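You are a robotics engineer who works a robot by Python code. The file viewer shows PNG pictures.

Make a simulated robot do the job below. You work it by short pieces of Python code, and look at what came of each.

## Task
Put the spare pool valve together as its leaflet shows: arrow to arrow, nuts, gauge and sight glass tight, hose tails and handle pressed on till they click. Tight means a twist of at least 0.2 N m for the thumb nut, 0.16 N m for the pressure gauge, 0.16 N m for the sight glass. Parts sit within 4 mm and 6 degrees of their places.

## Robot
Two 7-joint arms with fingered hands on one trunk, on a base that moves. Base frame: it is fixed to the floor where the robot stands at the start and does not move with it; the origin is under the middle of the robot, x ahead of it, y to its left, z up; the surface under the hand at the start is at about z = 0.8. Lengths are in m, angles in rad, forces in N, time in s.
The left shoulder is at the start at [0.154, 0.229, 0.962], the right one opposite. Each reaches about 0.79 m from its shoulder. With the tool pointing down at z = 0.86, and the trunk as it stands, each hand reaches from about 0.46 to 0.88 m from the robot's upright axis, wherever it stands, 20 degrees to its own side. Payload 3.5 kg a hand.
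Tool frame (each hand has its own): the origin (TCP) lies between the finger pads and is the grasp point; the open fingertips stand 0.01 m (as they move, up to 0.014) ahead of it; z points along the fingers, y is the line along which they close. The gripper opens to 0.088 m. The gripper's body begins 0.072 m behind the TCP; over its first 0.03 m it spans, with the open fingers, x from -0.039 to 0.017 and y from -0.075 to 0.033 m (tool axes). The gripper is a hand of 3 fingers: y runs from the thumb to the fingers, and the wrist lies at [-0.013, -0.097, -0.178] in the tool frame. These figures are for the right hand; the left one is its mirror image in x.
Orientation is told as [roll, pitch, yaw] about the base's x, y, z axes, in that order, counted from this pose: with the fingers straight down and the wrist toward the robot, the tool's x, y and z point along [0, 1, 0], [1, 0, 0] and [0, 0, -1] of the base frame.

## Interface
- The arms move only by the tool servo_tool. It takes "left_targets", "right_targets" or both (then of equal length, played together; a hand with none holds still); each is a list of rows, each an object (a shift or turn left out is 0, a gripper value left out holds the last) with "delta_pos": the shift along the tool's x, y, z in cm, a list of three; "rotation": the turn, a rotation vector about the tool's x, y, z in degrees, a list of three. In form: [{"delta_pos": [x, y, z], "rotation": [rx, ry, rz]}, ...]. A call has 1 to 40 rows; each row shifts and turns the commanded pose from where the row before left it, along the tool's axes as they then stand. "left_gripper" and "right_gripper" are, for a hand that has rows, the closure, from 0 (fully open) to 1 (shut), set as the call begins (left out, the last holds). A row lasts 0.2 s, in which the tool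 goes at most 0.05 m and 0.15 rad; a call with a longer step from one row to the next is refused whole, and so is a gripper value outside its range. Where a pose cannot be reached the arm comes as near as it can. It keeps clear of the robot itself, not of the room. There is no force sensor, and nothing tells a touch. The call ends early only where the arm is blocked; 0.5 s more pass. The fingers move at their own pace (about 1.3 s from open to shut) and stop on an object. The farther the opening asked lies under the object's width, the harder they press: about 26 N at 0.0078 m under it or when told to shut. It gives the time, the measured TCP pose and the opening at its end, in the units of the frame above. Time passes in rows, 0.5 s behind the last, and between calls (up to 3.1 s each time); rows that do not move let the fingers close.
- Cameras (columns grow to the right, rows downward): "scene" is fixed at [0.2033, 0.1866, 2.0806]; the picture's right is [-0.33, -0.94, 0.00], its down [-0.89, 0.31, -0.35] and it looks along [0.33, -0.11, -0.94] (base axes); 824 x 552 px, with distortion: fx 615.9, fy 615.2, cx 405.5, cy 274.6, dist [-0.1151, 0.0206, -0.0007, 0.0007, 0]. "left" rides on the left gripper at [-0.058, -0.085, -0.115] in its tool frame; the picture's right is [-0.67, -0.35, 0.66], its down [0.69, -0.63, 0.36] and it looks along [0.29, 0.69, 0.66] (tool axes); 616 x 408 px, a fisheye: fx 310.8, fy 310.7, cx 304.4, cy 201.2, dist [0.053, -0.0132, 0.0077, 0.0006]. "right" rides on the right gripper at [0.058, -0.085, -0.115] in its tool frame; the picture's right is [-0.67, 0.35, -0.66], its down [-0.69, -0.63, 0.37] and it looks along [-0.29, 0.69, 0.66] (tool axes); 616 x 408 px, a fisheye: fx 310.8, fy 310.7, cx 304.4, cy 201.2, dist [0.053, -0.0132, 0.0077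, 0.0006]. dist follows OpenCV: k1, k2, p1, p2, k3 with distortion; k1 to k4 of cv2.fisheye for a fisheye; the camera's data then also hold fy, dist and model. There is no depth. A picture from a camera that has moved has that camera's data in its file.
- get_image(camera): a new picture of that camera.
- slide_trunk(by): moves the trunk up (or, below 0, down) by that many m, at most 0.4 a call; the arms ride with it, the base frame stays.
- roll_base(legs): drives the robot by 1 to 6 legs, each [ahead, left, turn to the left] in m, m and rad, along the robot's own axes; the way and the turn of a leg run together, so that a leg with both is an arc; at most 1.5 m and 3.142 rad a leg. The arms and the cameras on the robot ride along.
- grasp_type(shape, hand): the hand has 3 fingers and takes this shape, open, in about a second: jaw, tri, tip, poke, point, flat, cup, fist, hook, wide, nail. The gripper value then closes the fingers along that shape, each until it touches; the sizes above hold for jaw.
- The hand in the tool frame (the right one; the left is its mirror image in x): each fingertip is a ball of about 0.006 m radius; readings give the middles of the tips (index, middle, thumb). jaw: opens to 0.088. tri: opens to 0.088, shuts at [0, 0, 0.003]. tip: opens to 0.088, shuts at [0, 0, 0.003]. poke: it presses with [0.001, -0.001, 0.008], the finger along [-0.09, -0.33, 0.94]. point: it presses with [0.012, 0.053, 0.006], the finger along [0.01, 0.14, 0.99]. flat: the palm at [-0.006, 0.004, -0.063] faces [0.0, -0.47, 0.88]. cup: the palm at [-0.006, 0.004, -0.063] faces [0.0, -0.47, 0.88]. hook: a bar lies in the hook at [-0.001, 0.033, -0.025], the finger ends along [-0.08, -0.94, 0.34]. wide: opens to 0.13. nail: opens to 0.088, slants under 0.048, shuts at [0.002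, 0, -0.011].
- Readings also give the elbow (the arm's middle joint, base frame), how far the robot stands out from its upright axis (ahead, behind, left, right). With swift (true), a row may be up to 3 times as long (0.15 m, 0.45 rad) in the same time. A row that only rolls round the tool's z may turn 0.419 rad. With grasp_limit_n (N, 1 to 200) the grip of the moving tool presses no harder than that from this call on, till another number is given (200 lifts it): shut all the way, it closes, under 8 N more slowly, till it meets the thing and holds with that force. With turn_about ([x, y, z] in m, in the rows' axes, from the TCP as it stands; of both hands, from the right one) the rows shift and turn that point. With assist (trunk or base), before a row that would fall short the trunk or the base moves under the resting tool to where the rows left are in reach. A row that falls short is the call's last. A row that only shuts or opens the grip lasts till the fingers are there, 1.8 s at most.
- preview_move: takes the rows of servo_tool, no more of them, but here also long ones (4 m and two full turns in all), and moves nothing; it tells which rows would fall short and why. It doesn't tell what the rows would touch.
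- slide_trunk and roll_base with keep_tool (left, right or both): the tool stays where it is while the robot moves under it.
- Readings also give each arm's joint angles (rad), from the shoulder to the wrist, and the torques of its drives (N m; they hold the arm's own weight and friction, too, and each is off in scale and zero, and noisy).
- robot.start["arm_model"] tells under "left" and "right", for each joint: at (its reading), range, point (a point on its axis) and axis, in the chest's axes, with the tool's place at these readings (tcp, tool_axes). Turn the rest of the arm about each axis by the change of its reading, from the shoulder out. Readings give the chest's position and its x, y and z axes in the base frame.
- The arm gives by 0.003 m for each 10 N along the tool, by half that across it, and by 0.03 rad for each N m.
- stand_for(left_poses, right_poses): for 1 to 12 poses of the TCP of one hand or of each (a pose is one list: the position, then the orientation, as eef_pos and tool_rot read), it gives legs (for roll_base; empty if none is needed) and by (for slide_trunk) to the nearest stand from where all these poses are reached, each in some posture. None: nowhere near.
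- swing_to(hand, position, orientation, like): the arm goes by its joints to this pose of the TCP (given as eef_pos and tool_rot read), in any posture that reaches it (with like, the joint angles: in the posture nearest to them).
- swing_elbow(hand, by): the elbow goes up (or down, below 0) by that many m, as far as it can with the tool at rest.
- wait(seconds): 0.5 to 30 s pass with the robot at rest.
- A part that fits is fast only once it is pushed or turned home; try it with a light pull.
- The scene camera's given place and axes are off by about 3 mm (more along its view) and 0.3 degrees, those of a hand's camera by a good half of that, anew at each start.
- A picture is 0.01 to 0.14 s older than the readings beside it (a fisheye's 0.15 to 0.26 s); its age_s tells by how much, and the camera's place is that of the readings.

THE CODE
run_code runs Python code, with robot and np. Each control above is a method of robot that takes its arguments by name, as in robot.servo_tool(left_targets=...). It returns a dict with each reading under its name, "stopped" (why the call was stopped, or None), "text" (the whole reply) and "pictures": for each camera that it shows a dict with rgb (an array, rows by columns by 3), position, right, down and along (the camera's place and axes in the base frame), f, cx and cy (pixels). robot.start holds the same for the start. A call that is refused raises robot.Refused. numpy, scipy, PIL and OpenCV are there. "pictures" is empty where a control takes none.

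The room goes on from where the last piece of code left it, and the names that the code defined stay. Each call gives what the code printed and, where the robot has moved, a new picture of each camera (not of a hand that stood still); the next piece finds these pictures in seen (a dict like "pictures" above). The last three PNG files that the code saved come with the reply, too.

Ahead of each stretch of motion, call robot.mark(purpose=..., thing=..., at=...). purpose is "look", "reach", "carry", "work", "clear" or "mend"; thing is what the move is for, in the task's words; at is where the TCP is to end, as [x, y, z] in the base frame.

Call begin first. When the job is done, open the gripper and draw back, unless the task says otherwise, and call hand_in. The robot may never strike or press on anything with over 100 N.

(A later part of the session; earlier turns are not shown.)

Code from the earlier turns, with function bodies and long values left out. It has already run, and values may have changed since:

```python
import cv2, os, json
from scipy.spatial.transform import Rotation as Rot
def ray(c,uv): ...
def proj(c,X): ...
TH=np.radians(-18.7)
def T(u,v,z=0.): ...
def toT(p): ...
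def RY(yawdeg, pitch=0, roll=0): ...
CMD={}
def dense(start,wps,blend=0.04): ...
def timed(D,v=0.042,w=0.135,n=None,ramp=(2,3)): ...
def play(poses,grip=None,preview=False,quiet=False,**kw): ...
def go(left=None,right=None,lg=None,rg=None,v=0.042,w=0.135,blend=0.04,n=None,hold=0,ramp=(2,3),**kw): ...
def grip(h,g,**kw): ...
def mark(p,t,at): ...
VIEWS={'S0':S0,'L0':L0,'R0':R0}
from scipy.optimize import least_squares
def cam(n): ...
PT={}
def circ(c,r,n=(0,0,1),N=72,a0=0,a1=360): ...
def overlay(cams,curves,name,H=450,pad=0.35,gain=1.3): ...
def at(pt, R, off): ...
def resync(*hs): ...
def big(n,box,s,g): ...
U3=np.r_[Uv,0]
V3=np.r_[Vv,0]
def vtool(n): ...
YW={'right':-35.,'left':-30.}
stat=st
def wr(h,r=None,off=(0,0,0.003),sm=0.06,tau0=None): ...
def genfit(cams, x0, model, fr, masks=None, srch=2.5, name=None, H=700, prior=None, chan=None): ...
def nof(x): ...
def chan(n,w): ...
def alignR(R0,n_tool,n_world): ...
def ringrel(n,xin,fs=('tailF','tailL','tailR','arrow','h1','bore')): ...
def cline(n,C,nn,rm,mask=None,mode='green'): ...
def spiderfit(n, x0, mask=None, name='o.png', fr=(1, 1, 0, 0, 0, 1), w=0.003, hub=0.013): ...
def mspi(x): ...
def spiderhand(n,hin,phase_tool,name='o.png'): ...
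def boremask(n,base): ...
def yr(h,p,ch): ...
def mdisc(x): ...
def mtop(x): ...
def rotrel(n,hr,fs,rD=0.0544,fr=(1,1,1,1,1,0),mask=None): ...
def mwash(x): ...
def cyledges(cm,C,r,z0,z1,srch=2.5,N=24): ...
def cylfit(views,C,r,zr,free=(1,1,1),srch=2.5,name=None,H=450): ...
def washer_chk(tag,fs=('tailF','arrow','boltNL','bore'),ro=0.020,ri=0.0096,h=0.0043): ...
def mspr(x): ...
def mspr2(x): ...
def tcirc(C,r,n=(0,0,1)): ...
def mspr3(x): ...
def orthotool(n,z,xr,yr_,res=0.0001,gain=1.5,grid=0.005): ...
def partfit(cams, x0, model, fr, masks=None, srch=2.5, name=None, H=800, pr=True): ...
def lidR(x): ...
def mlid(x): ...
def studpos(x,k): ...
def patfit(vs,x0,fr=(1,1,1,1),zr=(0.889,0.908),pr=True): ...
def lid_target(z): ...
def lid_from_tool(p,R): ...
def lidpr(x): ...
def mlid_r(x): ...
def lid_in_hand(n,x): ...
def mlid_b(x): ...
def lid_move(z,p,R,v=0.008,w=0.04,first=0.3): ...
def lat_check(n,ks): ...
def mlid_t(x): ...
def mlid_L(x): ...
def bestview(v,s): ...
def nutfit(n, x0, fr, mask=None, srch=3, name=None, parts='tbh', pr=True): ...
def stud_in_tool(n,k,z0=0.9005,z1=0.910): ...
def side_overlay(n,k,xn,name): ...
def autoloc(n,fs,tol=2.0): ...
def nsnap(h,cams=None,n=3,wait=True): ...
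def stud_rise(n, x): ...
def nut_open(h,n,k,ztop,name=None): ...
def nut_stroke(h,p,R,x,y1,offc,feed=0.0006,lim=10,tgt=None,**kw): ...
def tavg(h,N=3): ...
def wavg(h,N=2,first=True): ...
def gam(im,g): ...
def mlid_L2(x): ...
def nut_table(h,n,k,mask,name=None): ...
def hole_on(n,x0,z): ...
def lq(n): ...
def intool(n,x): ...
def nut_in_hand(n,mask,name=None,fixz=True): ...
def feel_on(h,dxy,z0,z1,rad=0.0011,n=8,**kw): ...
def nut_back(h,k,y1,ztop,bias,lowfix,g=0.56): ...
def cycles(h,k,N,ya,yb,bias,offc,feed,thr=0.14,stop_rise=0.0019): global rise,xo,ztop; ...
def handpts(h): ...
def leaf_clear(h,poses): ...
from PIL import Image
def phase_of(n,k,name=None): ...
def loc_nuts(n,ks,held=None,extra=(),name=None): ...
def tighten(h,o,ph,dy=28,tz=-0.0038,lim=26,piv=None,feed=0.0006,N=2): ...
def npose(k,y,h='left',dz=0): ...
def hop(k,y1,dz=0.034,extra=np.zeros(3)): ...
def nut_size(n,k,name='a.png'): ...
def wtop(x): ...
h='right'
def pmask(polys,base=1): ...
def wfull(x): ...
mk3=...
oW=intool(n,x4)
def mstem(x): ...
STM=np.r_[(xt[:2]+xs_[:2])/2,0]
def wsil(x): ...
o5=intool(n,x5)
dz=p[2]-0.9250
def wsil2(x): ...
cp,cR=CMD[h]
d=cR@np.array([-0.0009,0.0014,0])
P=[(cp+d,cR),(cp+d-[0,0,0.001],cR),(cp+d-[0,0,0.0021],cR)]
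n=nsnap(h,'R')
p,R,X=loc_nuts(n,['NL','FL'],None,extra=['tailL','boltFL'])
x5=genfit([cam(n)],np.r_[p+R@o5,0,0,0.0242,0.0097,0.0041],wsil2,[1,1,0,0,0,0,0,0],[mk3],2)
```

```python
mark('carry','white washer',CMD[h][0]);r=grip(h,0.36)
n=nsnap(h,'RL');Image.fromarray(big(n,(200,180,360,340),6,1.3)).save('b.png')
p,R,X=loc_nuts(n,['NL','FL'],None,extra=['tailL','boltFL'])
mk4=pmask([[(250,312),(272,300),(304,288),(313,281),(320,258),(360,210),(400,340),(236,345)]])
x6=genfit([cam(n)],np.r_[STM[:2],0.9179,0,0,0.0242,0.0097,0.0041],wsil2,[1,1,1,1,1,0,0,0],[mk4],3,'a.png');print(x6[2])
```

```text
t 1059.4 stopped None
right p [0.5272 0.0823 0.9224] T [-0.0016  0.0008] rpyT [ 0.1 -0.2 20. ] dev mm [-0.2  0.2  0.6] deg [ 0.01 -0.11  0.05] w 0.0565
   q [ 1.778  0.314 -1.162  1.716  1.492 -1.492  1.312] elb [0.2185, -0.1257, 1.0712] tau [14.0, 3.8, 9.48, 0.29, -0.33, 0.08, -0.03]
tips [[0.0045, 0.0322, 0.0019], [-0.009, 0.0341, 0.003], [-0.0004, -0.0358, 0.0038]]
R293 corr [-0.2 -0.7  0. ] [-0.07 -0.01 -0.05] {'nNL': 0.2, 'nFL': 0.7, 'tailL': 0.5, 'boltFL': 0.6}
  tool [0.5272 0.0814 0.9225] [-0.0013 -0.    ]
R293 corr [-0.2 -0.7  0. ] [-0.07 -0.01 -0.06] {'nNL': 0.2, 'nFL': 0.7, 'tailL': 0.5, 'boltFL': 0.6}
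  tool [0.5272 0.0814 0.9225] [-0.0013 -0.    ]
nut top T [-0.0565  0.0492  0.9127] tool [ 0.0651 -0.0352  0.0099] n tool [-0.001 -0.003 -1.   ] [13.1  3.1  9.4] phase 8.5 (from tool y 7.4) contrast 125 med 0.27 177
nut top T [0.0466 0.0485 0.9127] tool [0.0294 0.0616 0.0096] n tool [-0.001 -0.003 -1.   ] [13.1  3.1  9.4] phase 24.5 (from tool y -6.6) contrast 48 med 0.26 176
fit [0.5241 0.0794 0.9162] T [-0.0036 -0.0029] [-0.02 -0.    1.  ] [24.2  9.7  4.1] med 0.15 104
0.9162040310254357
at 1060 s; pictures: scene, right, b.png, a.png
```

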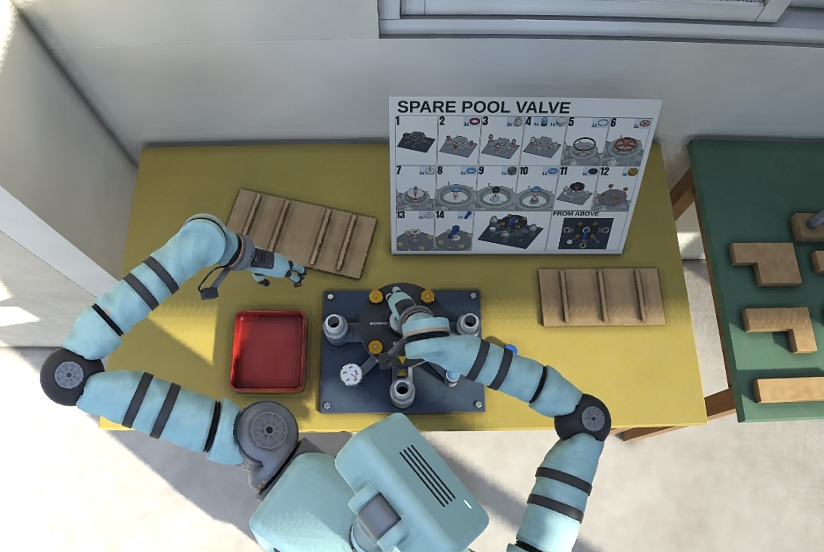

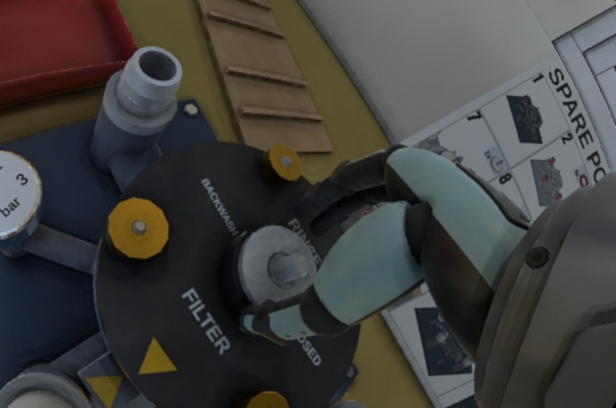

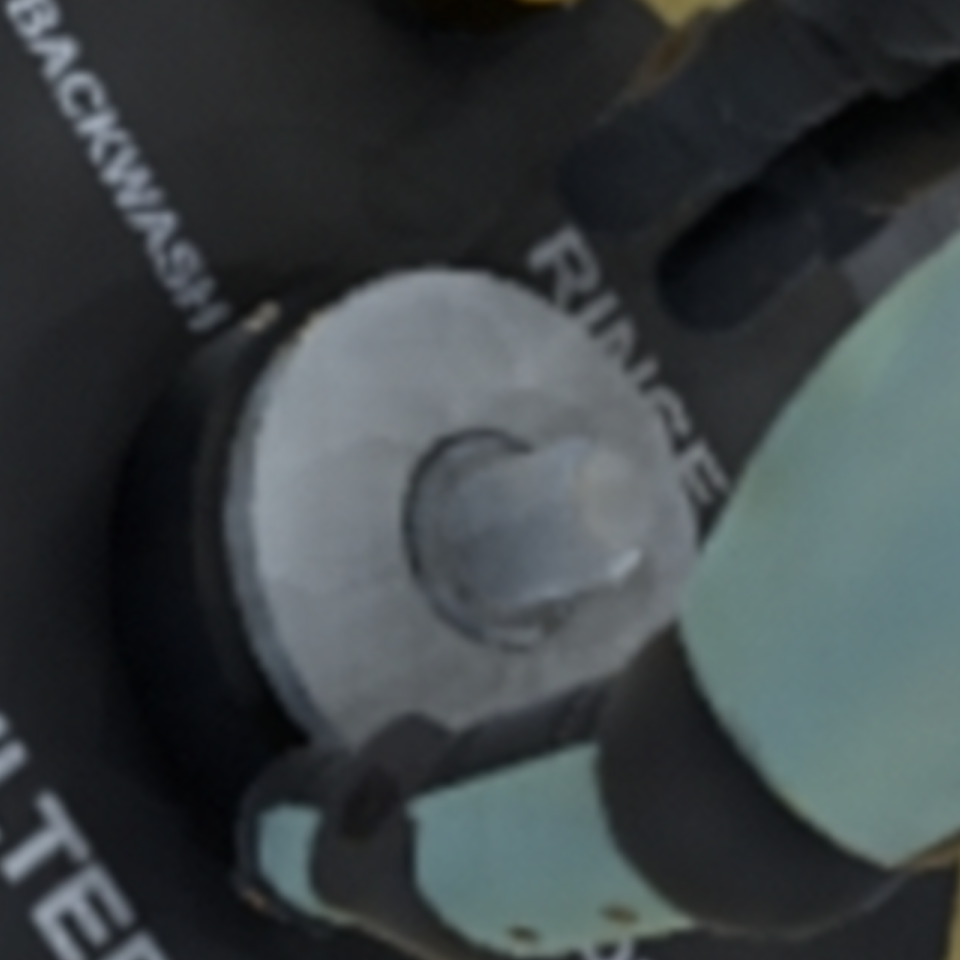

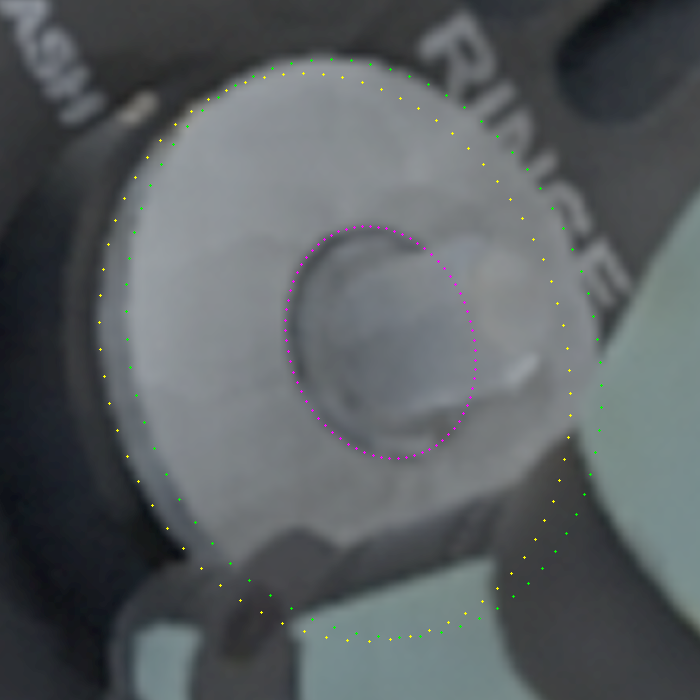

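```python
HC=T(-0.07,-0.243,0.815);ims=[]
cand=[]
for v_ in VIEWS:
    if v_[0] in 'LR':
        try:
            cm=cam(v_);dv=HC-cm['position']
            if dv@cm['along']>0:
                uv=proj(cm,HC)
                if 40<uv[0]<580 and 40<uv[1]<370:cand.append((round(np.linalg.norm(dv),3),v_,uv.round().tolist()))
        except Exception:pass
print(sorted(cand)[:40])
def crop(v_,C,hw_m,S=460,g=1.3):
    cm=cam(v_);uv=proj(cm,C);px=np.linalg.norm(C-cm['position'])/cm['f'];hw=hw_m/px
    im=cv2.resize(big(v_,(uv[0]-hw,uv[1]-hw,uv[0]+hw,uv[1]+hw),S/(2*hw),g),(S,S));cv2.putText(im,v_,(5,20),0,0.6,(255,255,0),1);return im
ims=[crop(v_,HC,0.07) for v_ in ['R231','R170','R172','L245','L248','S231']]
Image.fromarray(np.vstack([np.hstack(ims[:3]),np.hstack(ims[3:])])).save('a.png')
```

```text
[(np.float64(0.161), 'R171', [173.0, 101.0]), (np.float64(0.161), 'R172', [173.0, 101.0]), (np.float64(0.163), 'R170', [170.0, 102.0]), (np.float64(0.183), 'R169', [184.0, 123.0]), (np.float64(0.256), 'L81', [435.0, 105.0]), (np.float64(0.256), 'L94', [388.0, 94.0]), (np.float64(0.256), 'R133', [224.0, 63.0]), (np.float64(0.258), 'L95', [388.0, 92.0]), (np.float64(0.262), 'L80', [441.0, 113.0]), (np.float64(0.27), 'L79', [449.0, 114.0]), (np.float64(0.28), 'L89', [354.0, 120.0]), (np.float64(0.286), 'L96', [307.0, 141.0]), (np.float64(0.286), 'L97', [307.0, 141.0]), (np.float64(0.291), 'L250', [565.0, 66.0]), (np.float64(0.292), 'L98', [289.0, 160.0]), (np.float64(0.292), 'L99', [291.0, 156.0]), (np.float64(0.302), 'R40', [186.0, 289.0]), (np.float64(0.302), 'R44', [187.0, 289.0]), (np.float64(0.303), 'L91', [238.0, 296.0]), (np.float64(0.303), 'R47', [187.0, 290.0]), (np.float64(0.305), 'L90', [237.0, 296.0]), (np.float64(0.305), 'R161', [378.0, 148.0]), (np.float64(0.305), 'R162',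 [378.0, 148.0]), (np.float64(0.312), 'R160', [357.0, 160.0]), (np.float64(0.322), 'L248', [456.0, 54.0]), (np.float64(0.325), 'L129', [555.0, 48.0]), (np.float64(0.331), 'R231', [223.0, 269.0]), (np.float64(0.331), 'R233', [223.0, 268.0]), (np.float64(0.332), 'R227', [223.0, 269.0]), (np.float64(0.333), 'R232', [223.0, 268.0]), (np.float64(0.336), 'L128', [558.0, 60.0]), (np.float64(0.339), 'L251', [408.0, 62.0]), (np.float64(0.34), 'L249', [406.0, 63.0]), (np.float64(0.341), 'L245', [409.0, 65.0]), (np.float64(0.352), 'R258', [371.0, 336.0]), (np.float64(0.353), 'L252', [363.0, 83.0]), (np.float64(0.356), 'R259', [369.0, 295.0]), (np.float64(0.357), 'L272', [234.0, 308.0]), (np.float64(0.358), 'L268', [291.0, 163.0]), (np.float64(0.36), 'L270', [235.0, 296.0])]
at 1060 s; pictures: a.png
```

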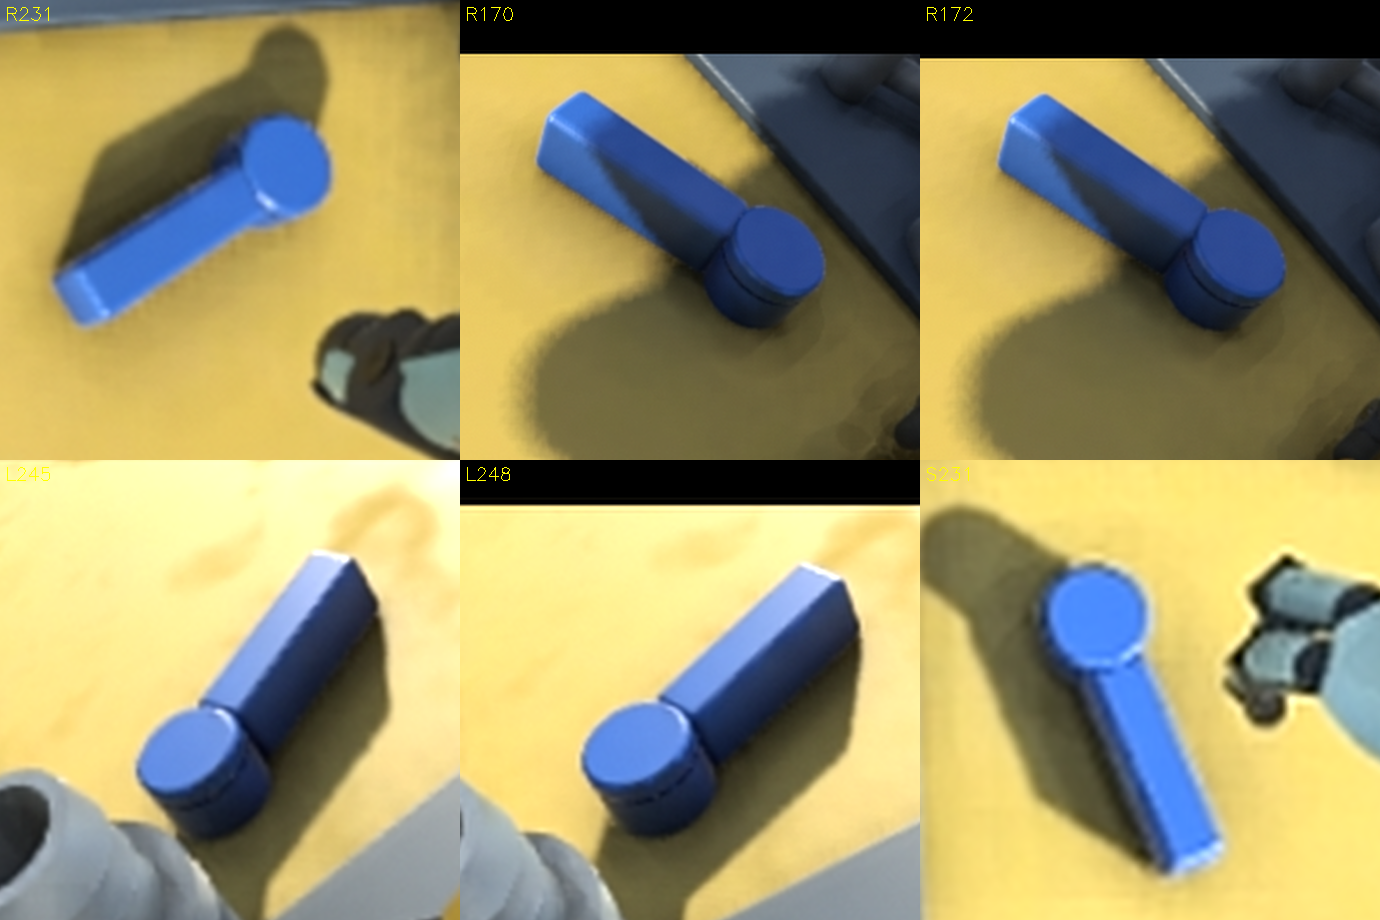

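```python
vsH=['R231','R172','L245','L248','S231'];camsH=[cam(v_) for v_ in vsH]
# triangulate the cap's centre from the crops
def uncrop(v_,C,hw_m,S,xy):
    cm=cam(v_);uv=proj(cm,C);px=np.linalg.norm(C-cm['position'])/cm['f'];hw=hw_m/px;return uv-hw+np.array(xy)*2*hw/S
def tri_(obs):
    A=np.zeros((3,3));b=np.zeros(3)
    for v_,uv in obs:
        cm=cam(v_);d=ray(cm,np.array([uv]))[0];d/=np.linalg.norm(d);M=np.eye(3)-np.outer(d,d);w=1/np.linalg.norm(HC-cm['position'])**2;A+=w*M;b+=w*M@cm['position']
    return np.linalg.solve(A,b)
Ch=tri_([(v_,uncrop(v_,HC,0.07,460,xy)) for v_,xy in [('R231',(287,163)),('R172',(320,252)),('L245',(187,290)),('L248',(177,288)),('S231',(177,153))]]);print(toT(Ch))
Ce=tri_([(v_,uncrop(v_,HC,0.07,460,xy)) for v_,xy in [('R231',(93,291)),('R172',(109,108)),('L245',(333,97)),('L248',(363,112)),('S231',(276,395))]]);print(toT(Ce))
def hmodel(C,ang,r=0.015,H=0.026,L=0.088,w=0.008,zt=0.002,zb=0.026):
    e=np.array([np.cos(ang),np.sin(ang),0]);f=np.array([-e[1],e[0],0]);dn=np.array([0,0,-1.]);s=np.linspace(r,L,14)[:,None];t=np.linspace(0,1,5)[:,None]
    top=np.vstack([C+zt*dn+s*e+w*f,C+zt*dn+s*e-w*f,C+zt*dn+L*e+(2*t-1)*w*f]);bot=top+(zb-zt)*dn
    return [circ(C,r,N=30),top,bot,circ(C+H*dn,r,N=30)]
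ang=np.arctan2(*(Ce-Ch)[[1,0]]);print(np.degrees(ang-TH)%360,np.linalg.norm((Ce-Ch)[:2]))
overlay(camsH[:4],hmodel(Ch,ang,L=np.linalg.norm((Ce-Ch)[:2]),H=Ch[2]-0.801,zb=Ch[2]-0.801,zt=Ch[2]-Ce[2]),'a.png',600,0.08,1.3)
```

```text
[-0.0481 -0.2271  0.8209]
[-0.1203 -0.2526  0.821 ]
199.5029804645034 0.07657755951578563
at 1060 s; pictures: a.png
```

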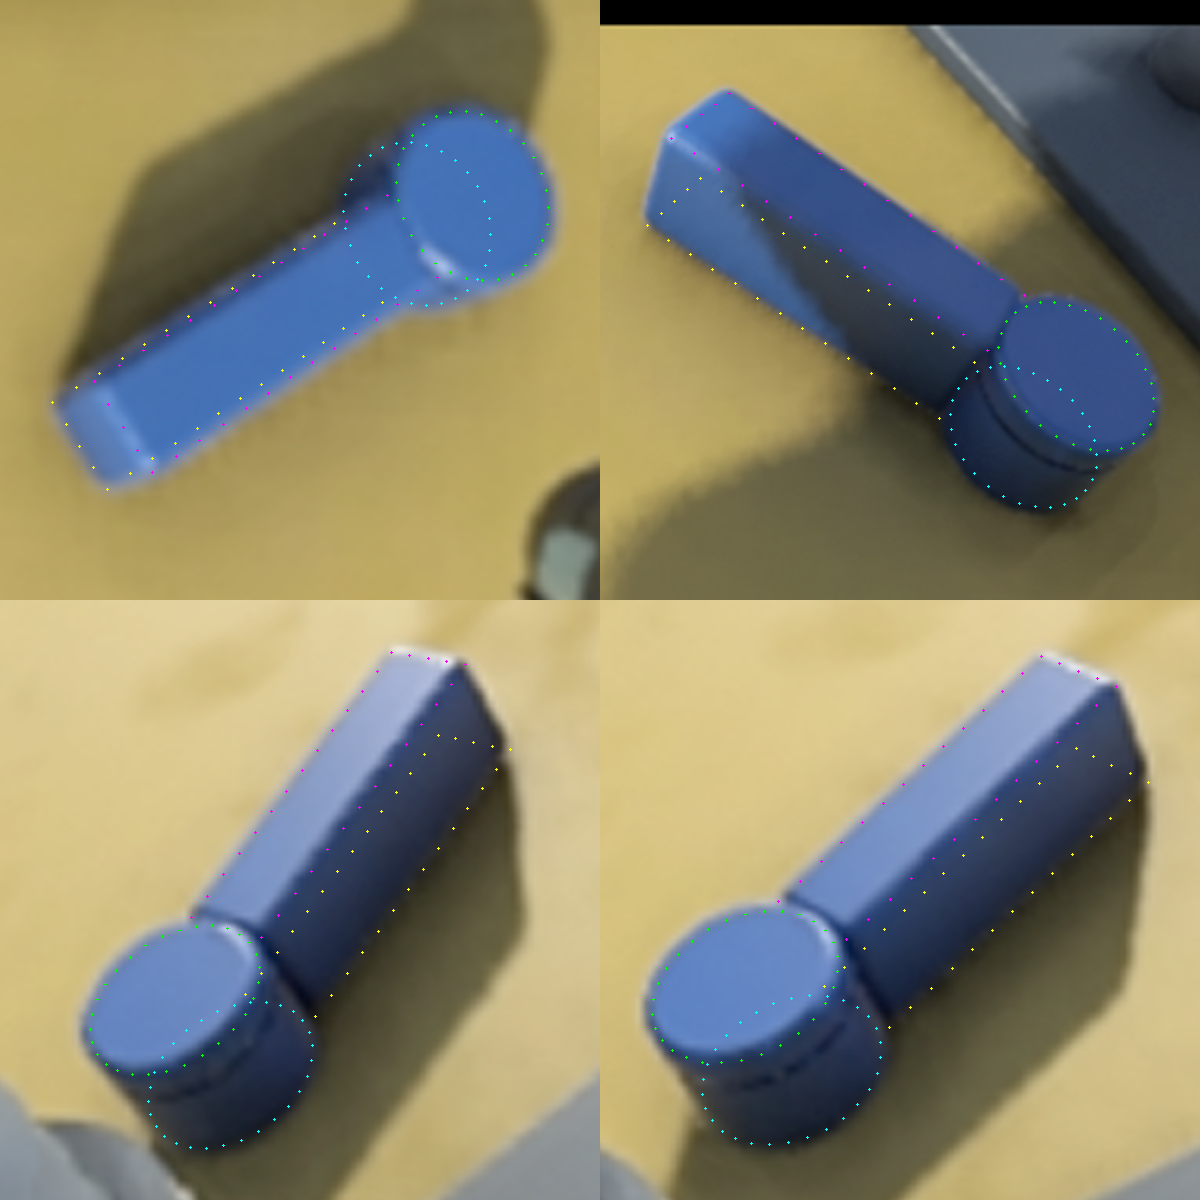

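```python
print(toT(PT['boltNR']),toT(PT['boltFR']),toT(PT['tailR']))
resync(h);cp,cR=CMD[h];yH=109.5;oH=np.array([-0.0014,-0.001,-0.006]);pg=at(Ch,RY(yH),oH);ph=pg+[0,0,0.03]
P=timed(dense(CMD[h],[(cp+[0,0,0.04],RY(24)),(T(-0.035,-0.17,0.958),RY(80)),(ph+[0,0,0.04],RY(106)),(ph,RY(yH))],0.03),0.036,0.13,None,(2,4))
r=play({h:P+[(pg+[0,0,0.015],RY(yH)),(pg,RY(yH))]},preview=True);print(leaf_clear(h,P),[toT(p_).round(3).tolist() for p_,_ in P])
HP=handpts(h)
def clear_cyl(P,C,r,ztop):
    b=9
    for p_,R_ in P:
        W=p_+HP[:,:3]@R_.T;dr=np.maximum(np.linalg.norm(W[:,:2]-C[:2],axis=1)-r,0);dz=np.maximum(W[:,2]-ztop,0);b=min(b,(np.hypot(dr,dz)-HP[:,3]).min())
    return round(b,3)
print('tailR',clear_cyl(P+[(pg,RY(yH))],PT['tailR'],0.022,0.912),'glass',clear_cyl(P+[(pg,RY(yH))],PT['sbase'],0.016,0.90),toT(PT['sbase']))
```

```text
[-0.1559 -0.1573  0.8126] [ 0.0794 -0.158   0.8128] [-0.0054 -0.1375  0.91  ]
18 rows: every row is in reach
right fingertips at the last pose, as now bent (base frame): [[0.403, -0.084, 0.812], [0.417, -0.084, 0.812], [0.409, -0.153, 0.812]]
(np.float64(0.183), 0, 4) [[-0.002, 0.0, 0.934], [-0.002, -0.004, 0.957], [-0.006, -0.025, 0.962], [-0.011, -0.047, 0.961], [-0.015, -0.07, 0.961], [-0.02, -0.092, 0.96], [-0.024, -0.114, 0.959], [-0.028, -0.137, 0.959], [-0.033, -0.159, 0.958], [-0.037, -0.178, 0.947], [-0.041, -0.194, 0.927], [-0.045, -0.21, 0.906], [-0.049, -0.222, 0.887], [-0.05, -0.226, 0.866], [-0.05, -0.227, 0.852], [-0.05, -0.227, 0.845]]
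tailR 0.014 glass 0.06 [-0.1055 -0.1021  0.855 ]
at 1060 s; pictures: scene
```

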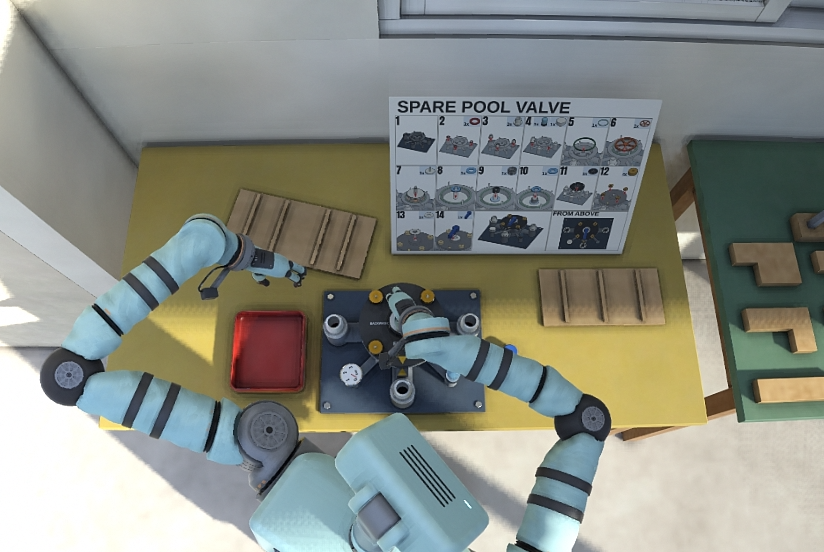

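```python
P=timed(dense(CMD[h],[(cp+[0,0,0.04],RY(24)),(T(-0.048,-0.205,0.958),RY(92)),(ph+[0,0,0.04],RY(108)),(ph,RY(yH))],0.03),0.036,0.13,None,(2,4))
print(len(P),'tailR',clear_cyl(P+[(pg,RY(yH))],PT['tailR'],0.022,0.912))
mark('reach','handle',pg);r=play({h:P});YW[h]=yH
n=nsnap(h,'RL');Image.fromarray(big(n,(120,170,340,390),4.5,1.1)).save('b.png')
```

```text
17 tailR 0.026
t 1063.6 stopped None
right p [ 0.4104 -0.1172  0.8455] T [-0.0483 -0.2256] rpyT [  0.2  -0.2 109.6] dev mm [1.7 0.5 0.6] deg [0.17 0.17 0.07] w 0.0559
   q [ 1.431  0.506 -0.867  1.189  2.58  -2.171 -0.761] elb [0.1409, -0.1709, 0.9895] tau [16.33, 4.69, 7.98, 1.69, 0.19, 0.26, -0.04]
at 1064 s; pictures: scene, right, b.png
```

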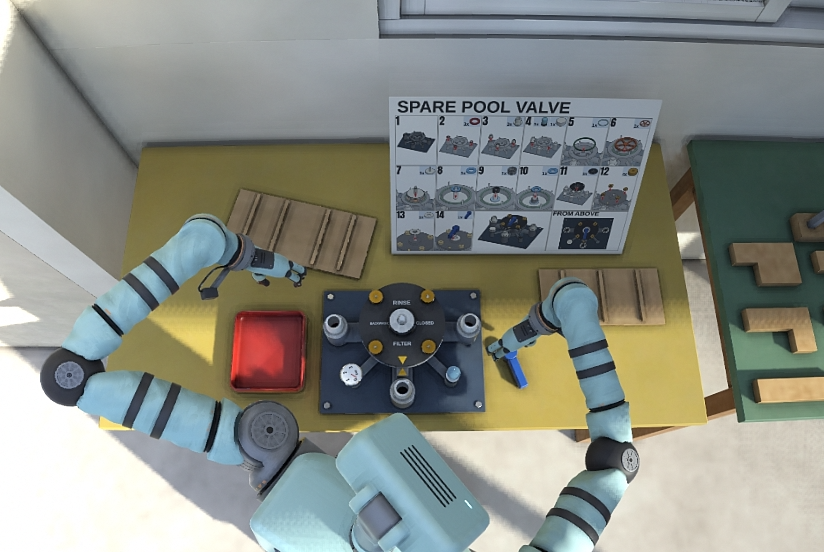

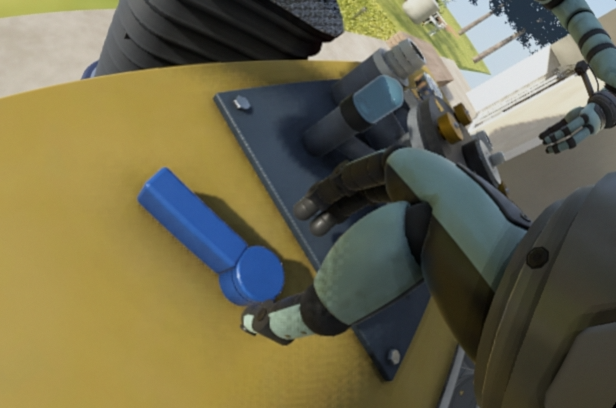

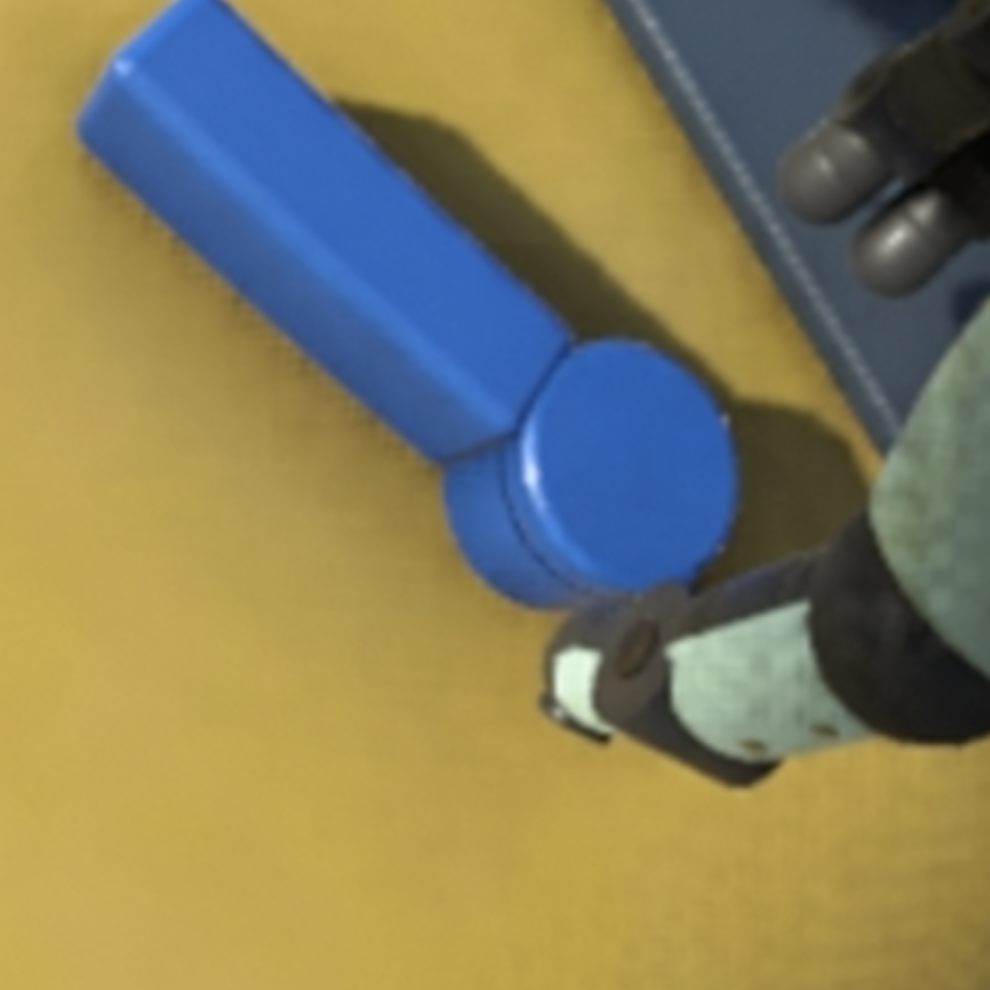

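```python
from scipy.spatial import ConvexHull
def hframe(x):
    # x=[C top(3), rotvec/10 *(3), r,H,L,w]
    return Rot.from_rotvec(x[3:6]*20).as_matrix()
def hparts(x,ang0):
    Rm=hframe(x)@Rot.from_euler('z',ang0).as_matrix();r,H,L,w=x[6:10];b=0.001
    a=np.linspace(0,2*np.pi,64,endpoint=False);cs=np.c_[np.cos(a),np.sin(a)]
    hub=np.vstack([np.c_[cs*rr,np.full(64,z_)] for rr,z_ in((r-b*0.6,0),(r,-b*0.6),(r,-H+b*0.6),(r-b*0.6,-H))])
    lev=[]
    for sx,xx in((-1,r*0.85),(1,L)):
        for sy in(-1,1):
            for sz,zz in((1,0),(-1,-H)):
                for e in np.eye(3):lev.append(np.array([xx,sy*w,zz])-b*0.6*np.array([sx,sy,sz])*(1-e))
    return x[:3]+hub@Rm.T,x[:3]+np.array(lev)@Rm.T
def hull_sd(P2,q):
    eq=ConvexHull(P2).equations;return (q@eq[:,:2].T+eq[:,2]).max(1)
def blue_contour(v_,mask=None,thr=None):
    f=VIEWS[v_]['rgb'].astype('f');s=(f[...,2]-0.5*(f[...,0]+f[...,1]))/(f.sum(2)+30)
    return s
def hedges(v_,x,ang0,mask,srch):
    cm=cam(v_);f=cm['rgb'].astype('f');g=f[...,2]-0.5*f[...,0]-0.5*f[...,1];A,B=[proj(cm,q) for q in hparts(x,ang0)];out=[]
    for P2,O2 in((A,B),(B,A)):
        Hh=ConvexHull(P2);V=P2[Hh.vertices];V2=np.roll(V,-1,0);ln=np.linalg.norm(V2-V,axis=1);cl=np.r_[0,np.cumsum(ln)]
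        for s in np.arange(0,cl[-1],2.0):
            j=np.searchsorted(cl,s,'right')-1;t=(V2[j]-V[j])/ln[j];q=V[j]+t*(s-cl[j]);nr=np.array([t[1],-t[0]])
            if hull_sd(O2,q[None])[0]<2:continue
            if not(3<q[0]<cm['rgb'].shape[1]-4 and 3<q[1]<cm['rgb'].shape[0]-4):continue
            if mask is not None and not mask[int(round(q[1])),int(round(q[0]))]:continue
            ts=np.arange(-srch-1,srch+1.01,0.25);uv=(q+ts[:,None]*nr).astype('f');pr=cv2.remap(g,uv[None,:,0],uv[None,:,1],cv2.INTER_CUBIC)[0]
            dg=pr[:-4]-pr[4:];i=int(dg.argmax())
            if dg[i]<5 or i in(0,len(dg)-1):continue
            lo=max(0,i-3);wt=np.clip(dg[lo:i+4]-0.6*dg[i],0,None);out.append(q+nr*((ts[2:-2][lo:i+4]@wt)/wt.sum()))
    return np.array(out)
def hfit(vs,x0,ang0,fr,masks=None,srch=3,name=None,pr=True):
    x=np.array(x0,float);fr=np.array(fr,bool);masks=masks or [None]*len(vs)
    for it in range(4):
        E=[hedges(v_,x,ang0,m,srch if it<2 else 1.5) for v_,m in zip(vs,masks)];cms=[cam(v_) for v_ in vs]
        def res(y):
            z=x.copy();z[fr]=y;pa=hparts(z,ang0)
            return np.concatenate([np.minimum(hull_sd(proj(cm,pa[0]),e),hull_sd(proj(cm,pa[1]),e)) for cm,e in zip(cms,E) if len(e)])
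        s=least_squares(res,x[fr],x_scale=1e-3,loss='cauchy',f_scale=0.35,diff_step=None);x[fr]=s.x
    Rm=hframe(x)@Rot.from_euler('z',ang0).as_matrix()
    if pr:print('cap T',toT(x[:3]).round(4),'lever %.1f'%(np.degrees(np.arctan2(Rm[1,0],Rm[0,0])-TH)%360),'up T',np.array([Rm[:,2]@U3,Rm[:,2]@V3]).round(3),(x[6:]*1e3).round(1),'med',np.median(np.abs(s.fun)).round(2),len(s.fun))
    if name:
        ims=[]
        for cm,e in zip(cms,E):
            pa=[proj(cm,q) for q in hparts(x,ang0)];al=np.vstack(pa);m=(al.max(0)+al.min(0))/2;hw=(al.max(0)-al.min(0)).max()*0.6;S=800 if len(vs)==1 else 600;sc=S/(2*hw);b=m-hw
            im=cv2.warpAffine(cm['rgb'],np.array([[sc,0,-b[0]*sc],[0,sc,-b[1]*sc]]),(S,S),flags=cv2.INTER_CUBIC);im=np.clip(255*(im/255.)**(1/1.3),0,255).astype(np.uint8)
            for P2 in pa:cv2.polylines(im,[np.round((P2[ConvexHull(P2).vertices]-b)*sc).astype(np.int32)],True,(0,255,0),1)
            for q in e:cv2.circle(im,tuple(np.round((q-b)*sc).astype(int).tolist()),1,(255,0,255),-1)
            ims.append(im)
        Image.fromarray(np.hstack(ims)).save(name)
    return x
nH=n;p,R=autoloc(n,['boltNR','boltFR'])
mH=pmask([[(240,312),(246,301),(270,297),(298,292),(315,270),(400,340),(236,345)]])
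ANG=np.radians(199.5)+TH
xH=hfit([nH,'R231','L245'],np.r_[Ch,0,0,0,0.0153,0.020,0.0766,0.008],ANG,[1,1,1,0,0,1,1,1,1,1],[mH,None,None],3,'a.png');print('tool',intool(nH,xH))
xH1=hfit([nH],xH,ANG,[1,1,0,0,0,1,0,0,0,0],[mH],2);print('tool',intool(nH,xH1))
```

```text
R294 corr [ 0.5 -1.4  1.3] [0.04 0.   0.06] {'boltNR': 0.1, 'boltFR': 0.1}
  tool [ 0.4106 -0.1148  0.8442] [-0.0489 -0.2233]
cap T [-0.0487 -0.2274  0.8225] lever 199.2 up T [0. 0.] [16.1 20.9 77.5  8.5] med 0.27 401
tool [ 0.001  -0.004   0.0217]
cap T [-0.0487 -0.2275  0.8225] lever 199.1 up T [0. 0.] [16.1 20.9 77.5  8.5] med 0.23 192
tool [ 0.001  -0.004   0.0217]
at 1064 s; pictures: a.png
```

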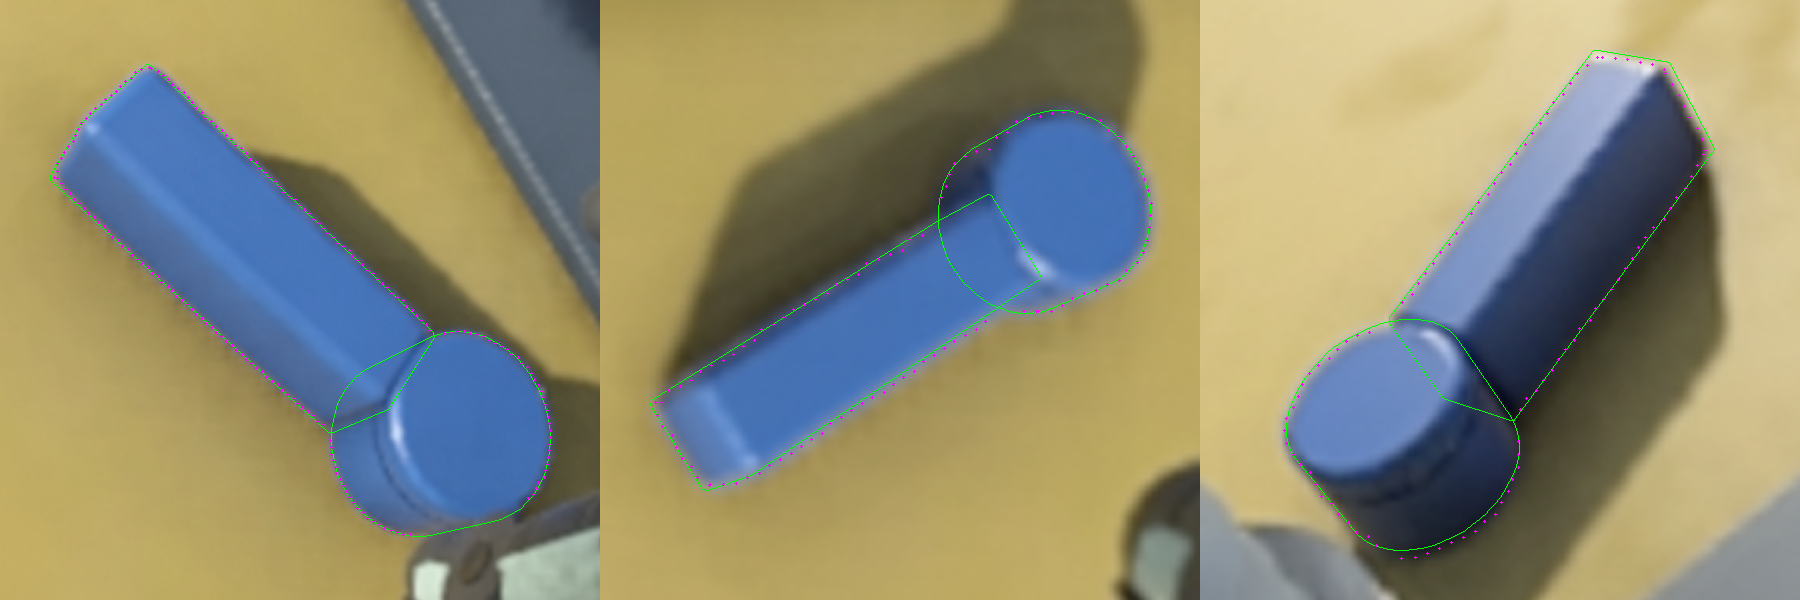

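```python
resync(h);cp,cR=CMD[h];o=intool(nH,xH1);d=cR@np.array([o[0]+0.0015,o[1]+0.001,0]);d[2]=0;dz=o[2]+0.006
mark('reach','handle',cp+d-[0,0,dz])
r=go(right=[(cp+d-[0,0,0.01],cR),(cp+d-[0,0,dz],cR)],rg=0.43,v=0.012,blend=0.005,ramp=(1,2));wr(h)
n=nsnap(h);mH2=pmask([[(243,312),(250,298),(272,293),(298,288),(312,275),(322,250),(400,200),(400,340),(236,345)],[(285,222),(286,195),(340,180),(340,245),(315,245),(302,230)]])
xH2=hfit([n],xH1,ANG,[1,1,1,0,0,1,0,0,0,0],[mH2],5,'a.png');o=intool(n,xH2);print('tool',o)
```

```text
t 1065.3 stopped None
right p [ 0.4073 -0.1203  0.8177] T [-0.0503 -0.2295] rpyT [  0.2  -0.2 109.5] dev mm [-1.1 -0.2  0.6] deg [ 0.12  0.03 -0.02] w 0.0501
   q [ 1.379  0.49  -0.86   1.171  2.515 -2.15  -0.815] elb [0.1359, -0.1675, 0.9745] tau [16.25, 3.58, 7.7, 1.6, 0.27, 0.12, -0.09]
  F [ 0.1  0.3 -1. ] Ftool [-0.1  0.3  1. ] M [0.02 0.   0.06] sdMz 0.05 chi2 [2.9]
cap T [-0.0477 -0.2291  0.8227] lever 198.9 up T [0. 0.] [16.1 20.9 77.5  8.5] med 0.21 183
tool [-0.0023 -0.001  -0.0062]
at 1066 s; pictures: scene, right, a.png
```

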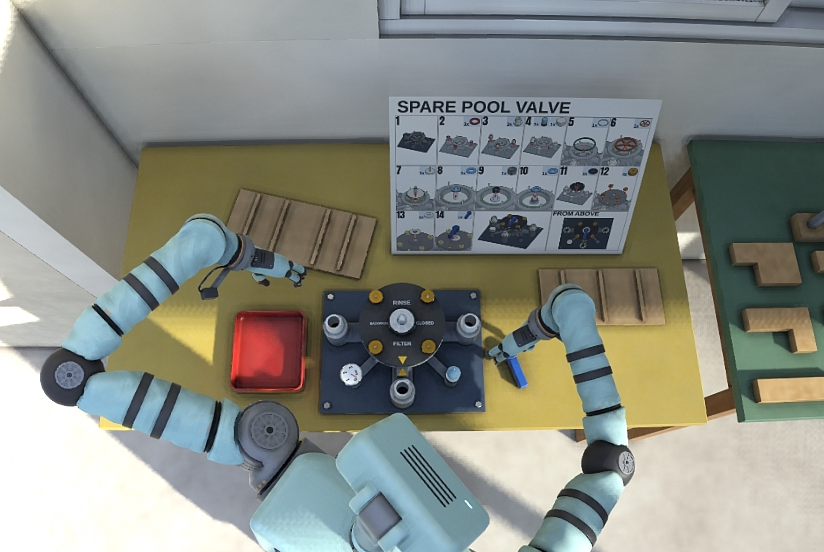

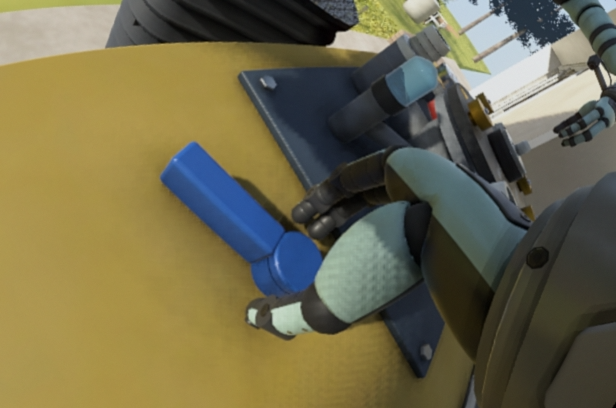

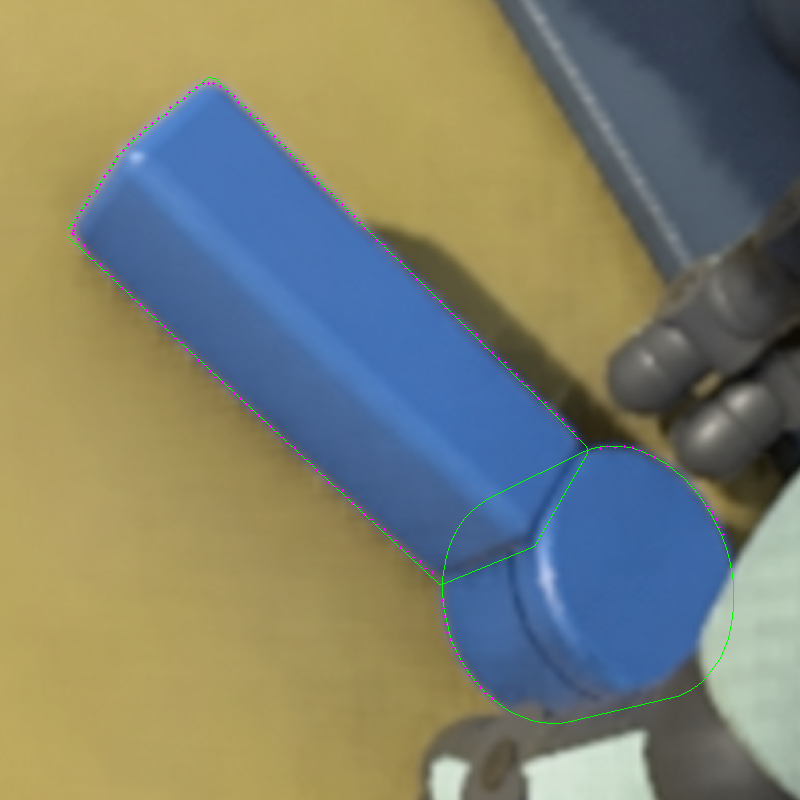

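```python
r=grip(h,1.0,grasp_limit_n=16)
cp,cR=CMD[h];P=[(cp+[0,0,z_],cR) for z_ in(0.003,0.009,0.016,0.02)]
mark('carry','handle',P[-1][0]);r=play({h:P});stat(h)
n=nsnap(h);mH3=pmask([[(243,300),(250,284),(272,280),(298,276),(312,270),(322,250),(400,200),(400,340),(236,345)],[(280,232),(286,195),(340,180),(340,258),(315,256),(300,244)]])
p,R=vtool(n);x0=xH2.copy();x0[:3]=p+R@o
xH3=hfit([n],x0,ANG,[1,1,1,1,1,1,0,0,0,0],[mH3],5,'a.png');oH=intool(n,xH3);print('tool',oH)
RH=R.T@hframe(xH3)@Rot.from_euler('z',ANG).as_matrix();print(RH.round(3))
```

```text
t 1067.7 stopped None
right p [ 0.4073 -0.1203  0.8178] T [-0.0503 -0.2295] rpyT [  0.1  -0.2 109.5] dev mm [-1.1 -0.2  0.7] deg [ 0.12 -0.08 -0.03] w 0.0227
   q [ 1.381  0.49  -0.86   1.171  2.515 -2.15  -0.815] elb [0.1359, -0.1675, 0.9745] tau [16.65, 3.93, 7.66, 1.53, 0.28, 0.19, -0.03]
tips [[0.0054, 0.0159, 0.0035], [-0.0096, 0.0181, 0.0029], [-0.0003, -0.0193, 0.0019]]
t 1068.9 stopped None
right p [ 0.4062 -0.1191  0.8364] T [-0.0517 -0.2287] rpyT [  0.1  -0.1 109.5] dev mm [-2.2  1.  -0.7] deg [ 0.06 -0.08 -0.03] w 0.0225
   q [ 1.412  0.513 -0.866  1.199  2.564 -2.162 -0.775] elb [0.1346, -0.1718, 0.9864] tau [16.45, 3.85, 7.89, 1.43, 0.29, 0.17, -0.03]
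yaw 110 tau [16.45, 3.85, 7.89, 1.43, 0.29, 0.17, -0.03] dev [-2.2  1.  -0.7] tips [[5.4, 15.9], [-9.9, 18.8], [-0.3, -19.3]]
cap T [-0.0499 -0.2283  0.8434] lever 198.3 up T [-0.092  0.063] [16.1 20.9 77.5  8.5] med 0.22 157
tool [-0.0022 -0.0002 -0.0061]
[[ 0.997  0.025  0.069]
 [ 0.019 -0.996  0.091]
 [ 0.071 -0.089 -0.993]]
at 1069 s; pictures: scene, right, a.png
```

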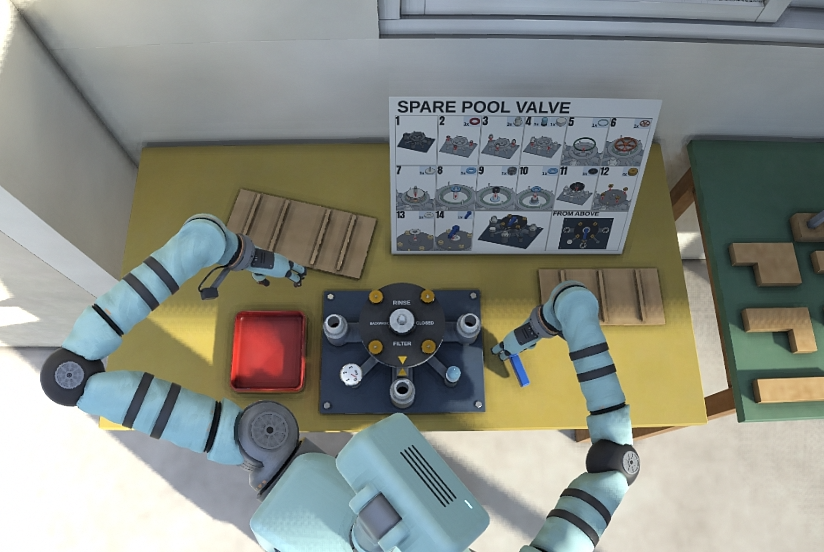

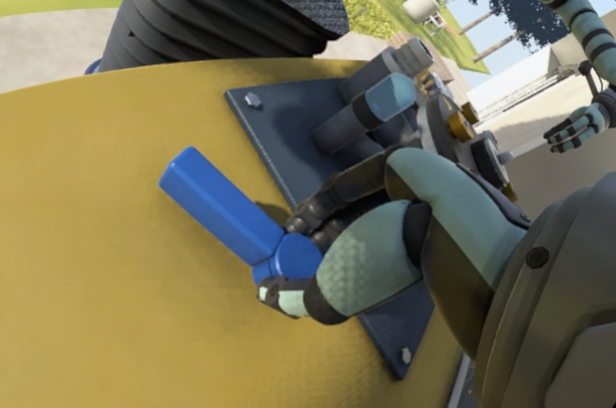

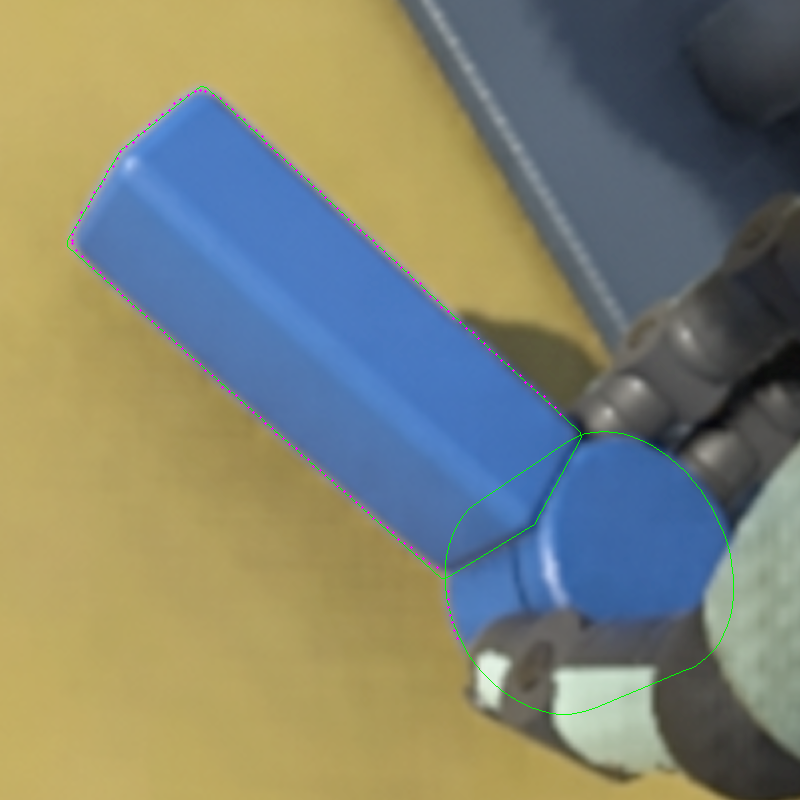

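```python
nprev='R'+str(int(n[1:])-1)
xb_=hfit([nprev],xH2,ANG,[1,1,1,1,1,1,0,0,0,0],[mH2],3);pb,Rb=vtool(nprev);print(intool(nprev,xb_));print((Rb.T@hframe(xb_)@Rot.from_euler('z',ANG).as_matrix()).round(3))
xb_=hfit([nprev],xH2,ANG,[1,1,1,1,1,1,0,0,0,0],[mH3],3);print(intool(nprev,xb_));print((Rb.T@hframe(xb_)@Rot.from_euler('z',ANG).as_matrix()).round(3))
a_=big(nprev,(150,130,340,320),5,1.2);b_=big(n,(150,130,340,320),5,1.2)
Image.fromarray(np.dstack([a_[...,2],b_[...,2],b_[...,2]])).save('b.png')
Image.fromarray(np.hstack([big(nprev,(240,215,330,305),8,1.4),big(n,(240,215,330,305),8,1.4)])).save('a.png')
```

```text
cap T [-0.0478 -0.2294  0.8232] lever 198.2 up T [-0.02   0.002] [16.1 20.9 77.5  8.5] med 0.2 184
[-0.0021 -0.0012 -0.0067]
[[ 1.     0.021  0.023]
 [ 0.021 -1.     0.01 ]
 [ 0.023 -0.009 -1.   ]]
cap T [-0.0483 -0.2282  0.822 ] lever 198.6 up T [-0.023  0.034] [16.1 20.9 77.5  8.5] med 0.22 158
[-0.0021  0.0001 -0.0055]
[[ 1.     0.014  0.014]
 [ 0.014 -0.999  0.041]
 [ 0.015 -0.041 -0.999]]
at 1069 s; pictures: b.png, a.png
```

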